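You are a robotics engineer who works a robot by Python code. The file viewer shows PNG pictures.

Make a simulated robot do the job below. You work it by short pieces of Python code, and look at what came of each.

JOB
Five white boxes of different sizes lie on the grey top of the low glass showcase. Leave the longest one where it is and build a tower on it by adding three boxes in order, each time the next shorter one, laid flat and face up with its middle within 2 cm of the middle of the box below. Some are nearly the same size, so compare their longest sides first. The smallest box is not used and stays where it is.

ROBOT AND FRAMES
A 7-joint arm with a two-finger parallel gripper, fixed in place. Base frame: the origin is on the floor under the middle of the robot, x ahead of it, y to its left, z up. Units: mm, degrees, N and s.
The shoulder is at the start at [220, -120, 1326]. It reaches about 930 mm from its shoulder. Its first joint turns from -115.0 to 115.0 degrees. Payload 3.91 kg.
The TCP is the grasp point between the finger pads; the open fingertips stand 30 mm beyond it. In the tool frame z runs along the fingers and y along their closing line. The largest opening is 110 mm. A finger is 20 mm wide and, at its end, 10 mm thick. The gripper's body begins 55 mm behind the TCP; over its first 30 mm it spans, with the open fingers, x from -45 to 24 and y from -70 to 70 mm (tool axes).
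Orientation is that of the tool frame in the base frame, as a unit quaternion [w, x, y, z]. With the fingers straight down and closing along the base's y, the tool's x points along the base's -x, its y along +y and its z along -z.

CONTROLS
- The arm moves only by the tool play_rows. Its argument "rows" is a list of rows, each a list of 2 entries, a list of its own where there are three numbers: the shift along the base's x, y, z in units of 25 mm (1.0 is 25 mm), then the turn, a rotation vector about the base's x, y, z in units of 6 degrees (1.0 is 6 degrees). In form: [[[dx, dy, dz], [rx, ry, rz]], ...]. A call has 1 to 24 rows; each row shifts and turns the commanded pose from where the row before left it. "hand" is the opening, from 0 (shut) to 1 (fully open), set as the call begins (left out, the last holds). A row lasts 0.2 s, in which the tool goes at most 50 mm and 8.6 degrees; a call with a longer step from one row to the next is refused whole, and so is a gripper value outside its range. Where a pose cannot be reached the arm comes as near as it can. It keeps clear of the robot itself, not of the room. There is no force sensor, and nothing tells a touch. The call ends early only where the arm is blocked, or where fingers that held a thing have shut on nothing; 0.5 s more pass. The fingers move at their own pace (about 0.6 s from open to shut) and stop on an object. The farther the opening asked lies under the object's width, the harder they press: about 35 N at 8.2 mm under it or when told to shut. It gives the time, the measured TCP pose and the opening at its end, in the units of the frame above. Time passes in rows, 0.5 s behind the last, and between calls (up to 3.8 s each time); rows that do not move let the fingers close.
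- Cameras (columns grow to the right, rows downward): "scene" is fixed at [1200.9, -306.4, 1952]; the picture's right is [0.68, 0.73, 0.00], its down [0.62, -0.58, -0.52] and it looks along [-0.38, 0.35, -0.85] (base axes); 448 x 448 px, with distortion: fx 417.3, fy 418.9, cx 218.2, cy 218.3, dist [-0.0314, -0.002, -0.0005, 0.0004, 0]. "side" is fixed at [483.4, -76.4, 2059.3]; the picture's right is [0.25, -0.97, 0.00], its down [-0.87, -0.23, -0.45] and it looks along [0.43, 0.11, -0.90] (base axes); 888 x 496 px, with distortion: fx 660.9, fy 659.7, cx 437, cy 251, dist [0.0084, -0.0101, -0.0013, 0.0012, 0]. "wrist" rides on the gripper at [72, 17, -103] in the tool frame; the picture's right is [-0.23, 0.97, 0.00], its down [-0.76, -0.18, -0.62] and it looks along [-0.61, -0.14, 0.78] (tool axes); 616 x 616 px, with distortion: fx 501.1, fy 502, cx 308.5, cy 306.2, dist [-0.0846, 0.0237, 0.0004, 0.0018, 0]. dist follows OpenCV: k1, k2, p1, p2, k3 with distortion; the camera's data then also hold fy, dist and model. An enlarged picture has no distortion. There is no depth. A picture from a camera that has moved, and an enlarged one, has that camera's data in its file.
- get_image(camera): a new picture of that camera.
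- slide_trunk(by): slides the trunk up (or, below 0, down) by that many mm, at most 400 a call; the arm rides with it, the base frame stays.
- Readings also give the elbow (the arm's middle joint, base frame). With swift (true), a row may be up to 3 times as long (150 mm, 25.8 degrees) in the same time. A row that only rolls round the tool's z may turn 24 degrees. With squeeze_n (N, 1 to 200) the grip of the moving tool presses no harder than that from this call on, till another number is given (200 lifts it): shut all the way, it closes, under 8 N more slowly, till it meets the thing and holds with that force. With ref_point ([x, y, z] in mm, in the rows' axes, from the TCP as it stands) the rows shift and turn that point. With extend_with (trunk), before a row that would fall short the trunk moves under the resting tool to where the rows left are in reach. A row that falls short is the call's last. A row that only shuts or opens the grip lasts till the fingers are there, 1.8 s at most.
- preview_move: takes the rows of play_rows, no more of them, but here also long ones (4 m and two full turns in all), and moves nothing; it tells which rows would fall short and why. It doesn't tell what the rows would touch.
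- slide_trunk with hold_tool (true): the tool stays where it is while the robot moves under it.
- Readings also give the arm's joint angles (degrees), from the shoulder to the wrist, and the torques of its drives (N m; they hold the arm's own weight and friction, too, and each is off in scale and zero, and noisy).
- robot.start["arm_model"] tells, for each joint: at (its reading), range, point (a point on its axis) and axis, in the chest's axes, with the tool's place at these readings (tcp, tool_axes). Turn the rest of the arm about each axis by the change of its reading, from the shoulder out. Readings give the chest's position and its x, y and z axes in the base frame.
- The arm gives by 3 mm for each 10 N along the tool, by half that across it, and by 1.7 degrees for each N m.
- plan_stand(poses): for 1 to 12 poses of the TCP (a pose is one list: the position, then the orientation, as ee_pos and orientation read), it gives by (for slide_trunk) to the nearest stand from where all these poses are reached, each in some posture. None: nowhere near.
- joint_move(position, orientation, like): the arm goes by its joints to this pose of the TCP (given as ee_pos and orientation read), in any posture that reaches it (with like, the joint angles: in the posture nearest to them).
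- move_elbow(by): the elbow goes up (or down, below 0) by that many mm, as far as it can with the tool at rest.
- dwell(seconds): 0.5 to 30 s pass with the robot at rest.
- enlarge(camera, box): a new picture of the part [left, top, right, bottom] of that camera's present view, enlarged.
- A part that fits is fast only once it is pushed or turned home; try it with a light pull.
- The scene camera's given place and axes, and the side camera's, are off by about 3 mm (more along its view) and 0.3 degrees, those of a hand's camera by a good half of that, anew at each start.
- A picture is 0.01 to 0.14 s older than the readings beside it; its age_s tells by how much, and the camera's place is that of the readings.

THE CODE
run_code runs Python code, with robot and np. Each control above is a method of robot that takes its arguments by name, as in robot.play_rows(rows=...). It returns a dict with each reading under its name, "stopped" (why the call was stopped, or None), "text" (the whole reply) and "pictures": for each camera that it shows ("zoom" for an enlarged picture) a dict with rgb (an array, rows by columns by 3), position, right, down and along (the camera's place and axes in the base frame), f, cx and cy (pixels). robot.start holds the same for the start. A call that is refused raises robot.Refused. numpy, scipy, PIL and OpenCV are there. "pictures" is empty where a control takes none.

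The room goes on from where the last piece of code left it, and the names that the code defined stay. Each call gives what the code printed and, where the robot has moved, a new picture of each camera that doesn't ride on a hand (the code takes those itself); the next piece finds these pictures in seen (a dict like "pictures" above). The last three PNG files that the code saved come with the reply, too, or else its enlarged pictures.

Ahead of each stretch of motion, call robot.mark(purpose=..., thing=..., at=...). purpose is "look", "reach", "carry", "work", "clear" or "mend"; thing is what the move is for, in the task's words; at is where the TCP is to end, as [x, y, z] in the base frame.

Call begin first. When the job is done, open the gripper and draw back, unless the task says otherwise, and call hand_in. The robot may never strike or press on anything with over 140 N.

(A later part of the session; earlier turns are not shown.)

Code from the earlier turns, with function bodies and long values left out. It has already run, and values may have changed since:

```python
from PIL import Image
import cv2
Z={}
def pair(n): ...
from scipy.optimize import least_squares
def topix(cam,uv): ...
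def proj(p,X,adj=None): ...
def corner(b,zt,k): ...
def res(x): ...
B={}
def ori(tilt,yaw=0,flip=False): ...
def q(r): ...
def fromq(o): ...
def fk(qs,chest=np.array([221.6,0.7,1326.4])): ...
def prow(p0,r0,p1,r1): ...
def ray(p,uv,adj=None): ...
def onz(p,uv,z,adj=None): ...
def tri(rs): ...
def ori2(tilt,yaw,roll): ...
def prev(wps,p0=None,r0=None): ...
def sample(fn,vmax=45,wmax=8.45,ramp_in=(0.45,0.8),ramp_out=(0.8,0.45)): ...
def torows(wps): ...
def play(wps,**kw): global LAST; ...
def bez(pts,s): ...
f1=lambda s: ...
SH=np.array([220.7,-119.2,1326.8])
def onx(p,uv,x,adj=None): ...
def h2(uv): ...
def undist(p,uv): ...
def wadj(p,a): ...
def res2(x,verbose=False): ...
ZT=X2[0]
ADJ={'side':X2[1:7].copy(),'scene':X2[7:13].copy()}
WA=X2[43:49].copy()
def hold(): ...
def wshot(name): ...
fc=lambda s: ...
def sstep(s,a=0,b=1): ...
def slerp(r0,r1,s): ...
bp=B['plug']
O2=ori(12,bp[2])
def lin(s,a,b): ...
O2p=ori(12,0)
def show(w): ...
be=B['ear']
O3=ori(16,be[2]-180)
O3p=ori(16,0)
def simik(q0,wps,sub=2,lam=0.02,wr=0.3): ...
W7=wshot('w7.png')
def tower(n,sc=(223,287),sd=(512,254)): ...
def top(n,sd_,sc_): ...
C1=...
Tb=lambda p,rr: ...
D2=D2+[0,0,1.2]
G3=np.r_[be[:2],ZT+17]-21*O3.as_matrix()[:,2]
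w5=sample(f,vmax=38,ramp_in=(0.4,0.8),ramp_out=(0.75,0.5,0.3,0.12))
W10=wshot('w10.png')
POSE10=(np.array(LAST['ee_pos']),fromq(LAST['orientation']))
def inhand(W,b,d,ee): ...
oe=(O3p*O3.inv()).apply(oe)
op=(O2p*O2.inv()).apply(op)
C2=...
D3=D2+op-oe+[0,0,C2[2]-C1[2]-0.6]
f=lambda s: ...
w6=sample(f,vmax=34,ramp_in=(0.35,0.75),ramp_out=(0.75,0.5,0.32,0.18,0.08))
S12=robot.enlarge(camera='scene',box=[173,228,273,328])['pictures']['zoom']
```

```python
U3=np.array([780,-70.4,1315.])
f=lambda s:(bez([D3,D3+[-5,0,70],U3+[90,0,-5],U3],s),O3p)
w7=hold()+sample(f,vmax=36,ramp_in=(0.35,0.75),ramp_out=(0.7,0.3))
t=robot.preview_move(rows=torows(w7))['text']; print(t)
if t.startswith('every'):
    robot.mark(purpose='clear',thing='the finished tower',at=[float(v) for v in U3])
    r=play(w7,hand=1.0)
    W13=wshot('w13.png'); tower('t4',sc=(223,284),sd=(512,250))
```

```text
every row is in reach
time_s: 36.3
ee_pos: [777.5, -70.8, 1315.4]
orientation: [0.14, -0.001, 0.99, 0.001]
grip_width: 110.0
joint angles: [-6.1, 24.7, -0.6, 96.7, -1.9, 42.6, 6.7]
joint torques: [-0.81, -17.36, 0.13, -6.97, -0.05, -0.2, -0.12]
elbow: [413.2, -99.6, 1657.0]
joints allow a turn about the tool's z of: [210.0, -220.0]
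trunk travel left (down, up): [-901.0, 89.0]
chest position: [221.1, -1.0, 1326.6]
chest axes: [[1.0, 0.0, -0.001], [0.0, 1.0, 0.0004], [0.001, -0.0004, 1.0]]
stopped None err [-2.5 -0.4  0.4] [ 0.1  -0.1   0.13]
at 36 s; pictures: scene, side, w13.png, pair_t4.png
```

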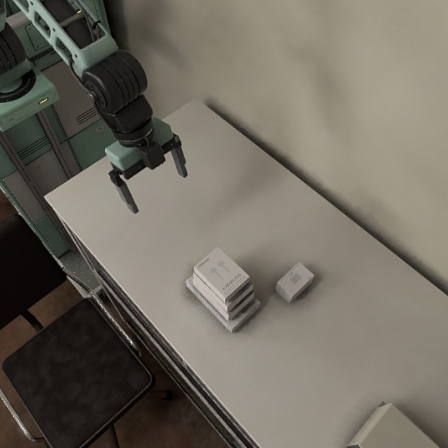

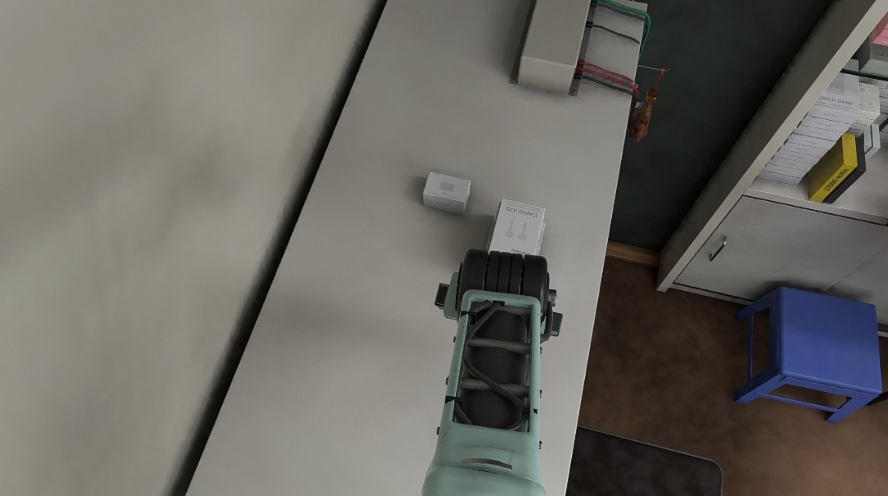

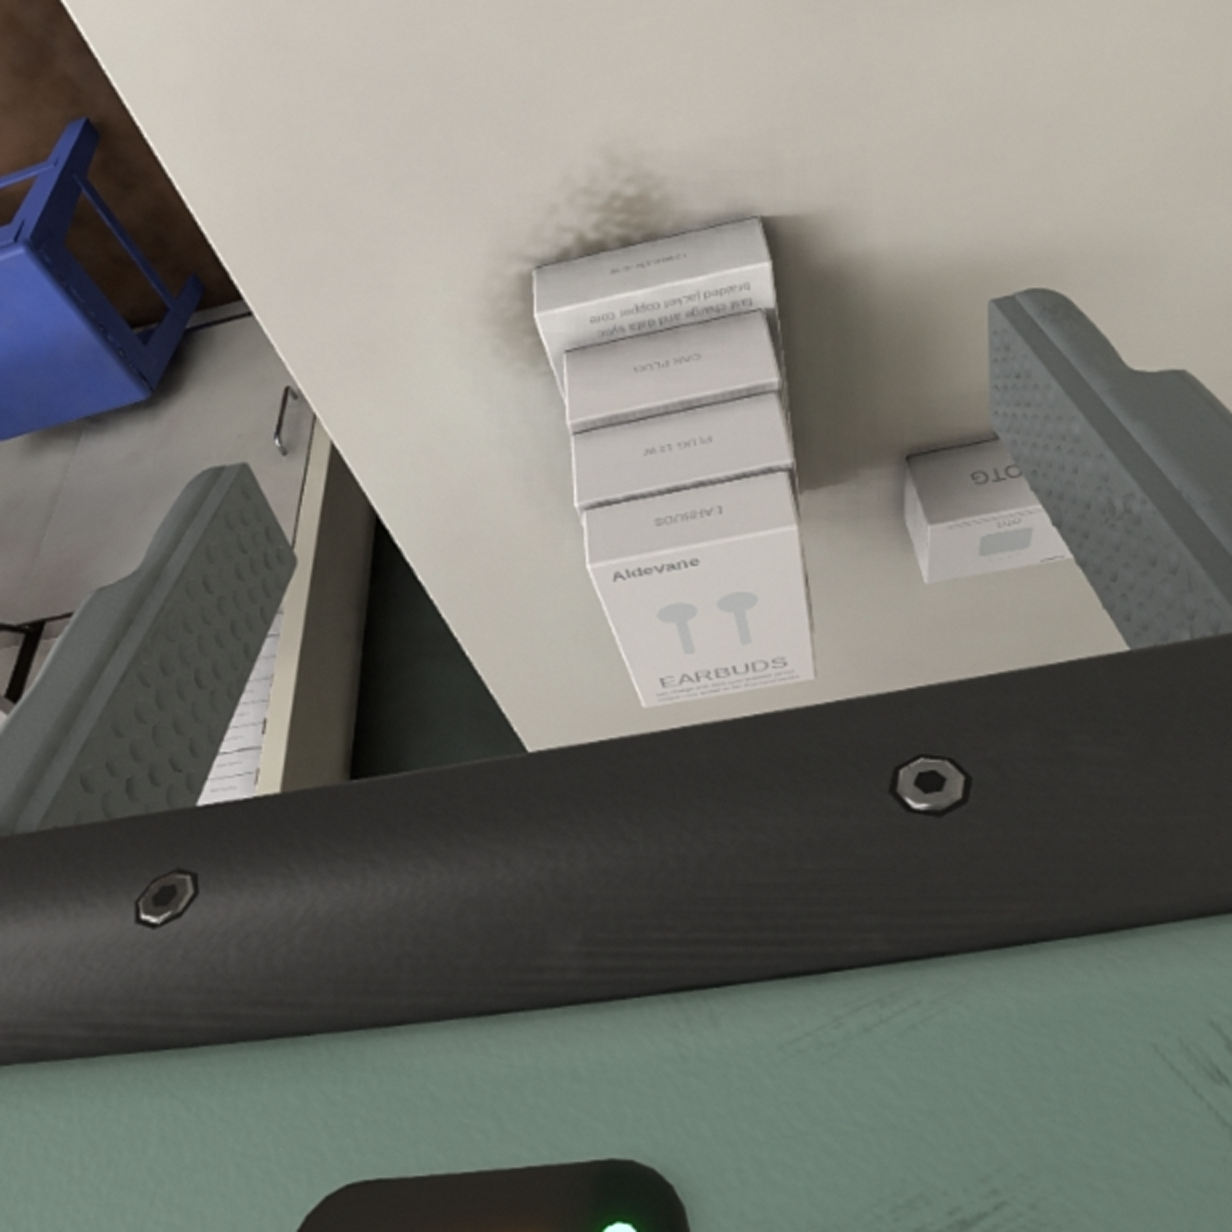

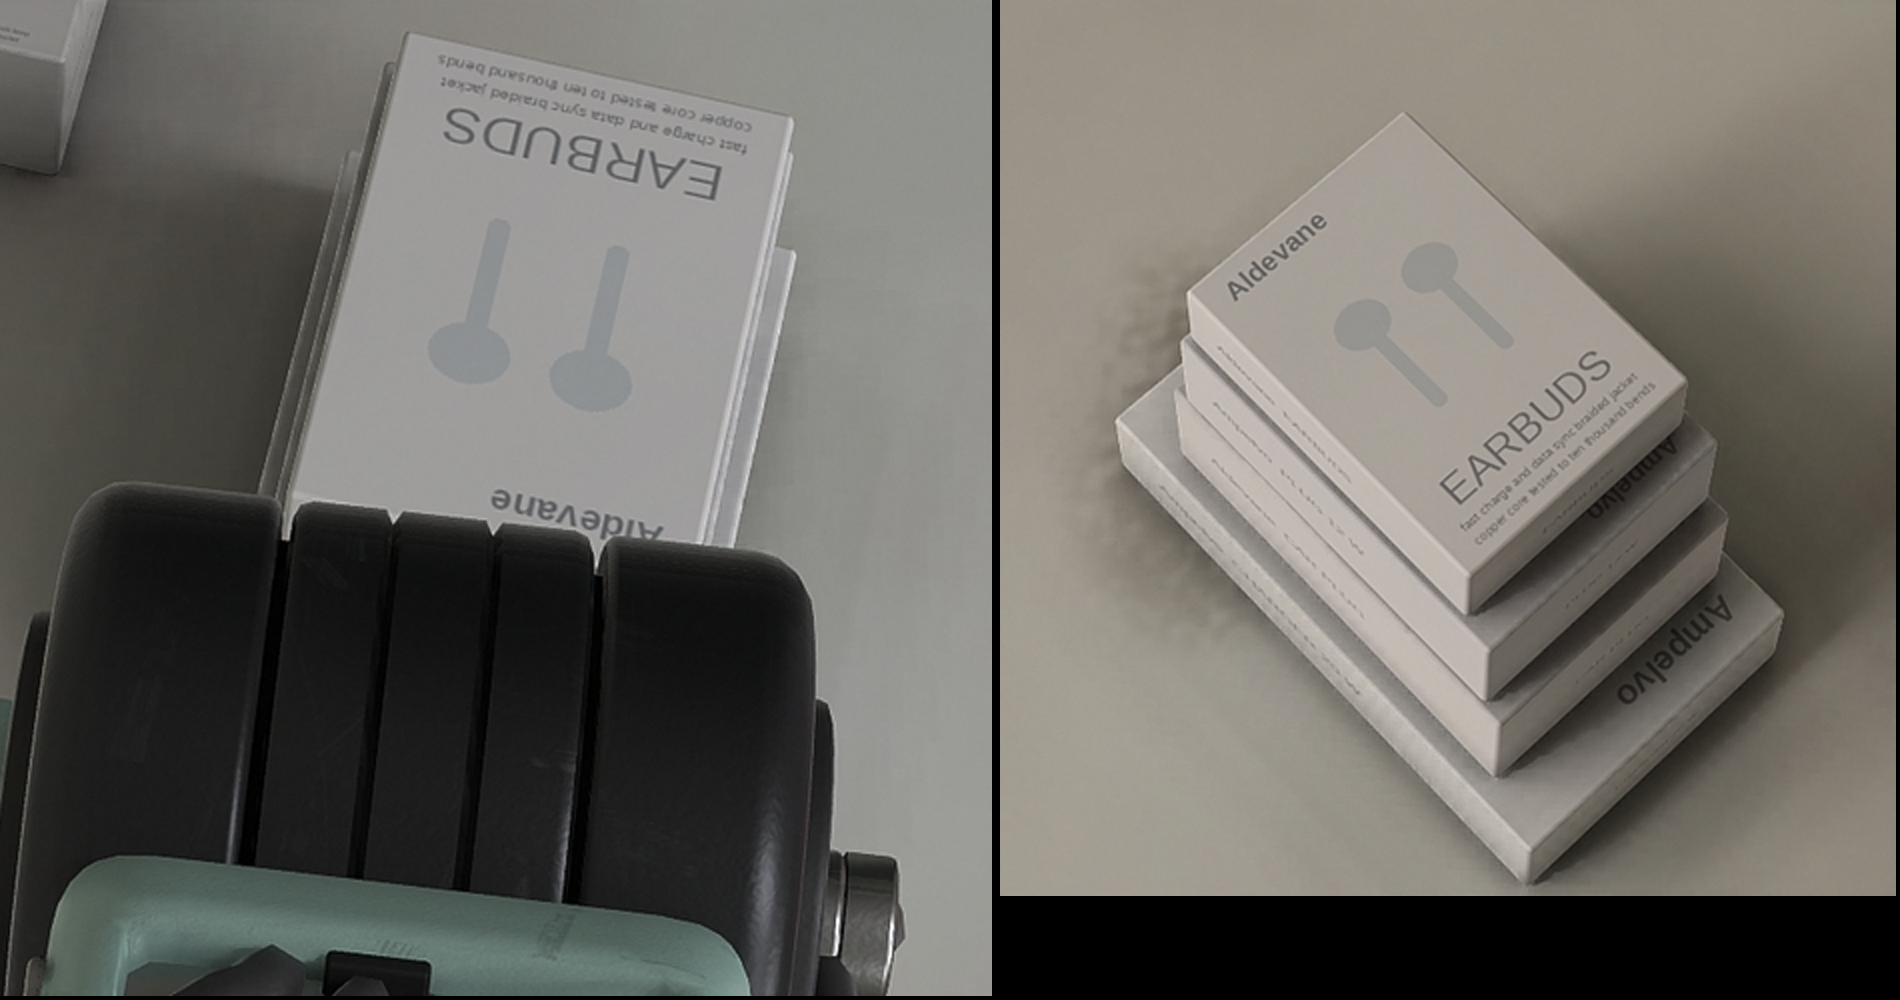

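```python
C3=top('t4',dict(BL=(795,118),TR=(291,493)),dict(BL=(1471,576),TR=(1403,111)))
sc=Z['scene','t4']
for n,z,a,b in (('charger',1107.4,(1784,613),(1115,421)),('car',C1[2],(1728,517),(1175,390)),('plug',C2[2],(1717,443),(1180,340)),('ear',C3[2],(1688,382),(1187,293))):
    print(n,(onz(sc,topix('scene',a),z,ADJ['scene'])+onz(sc,topix('scene',b),z,ADJ['scene']))/2)
print('otg corner',onz(Z['side','t4'],topix('side',(57,176)),ZT,ADJ['side']),corner(B['otg'],ZT,'bBR'))
```

```text
{'BL': array([1006.73, -103.01, 1204.04]), 'TR': array([ 917.57,  -38.44, 1204.66])}
centre [ 962.15  -70.72 1204.35]
charger [ 966.74  -70.85 1107.4 ]
car [ 966.96  -70.27 1145.95]
plug [ 965.65  -70.27 1179.45]
ear [ 962.51  -70.8  1204.35]
otg corner [1034.99   24.15 1079.99] [1035.01   24.43 1079.99]
at 36 s; pictures: none, as the robot has not moved
```

Request:
hand_in()

```text
Handed in.
```

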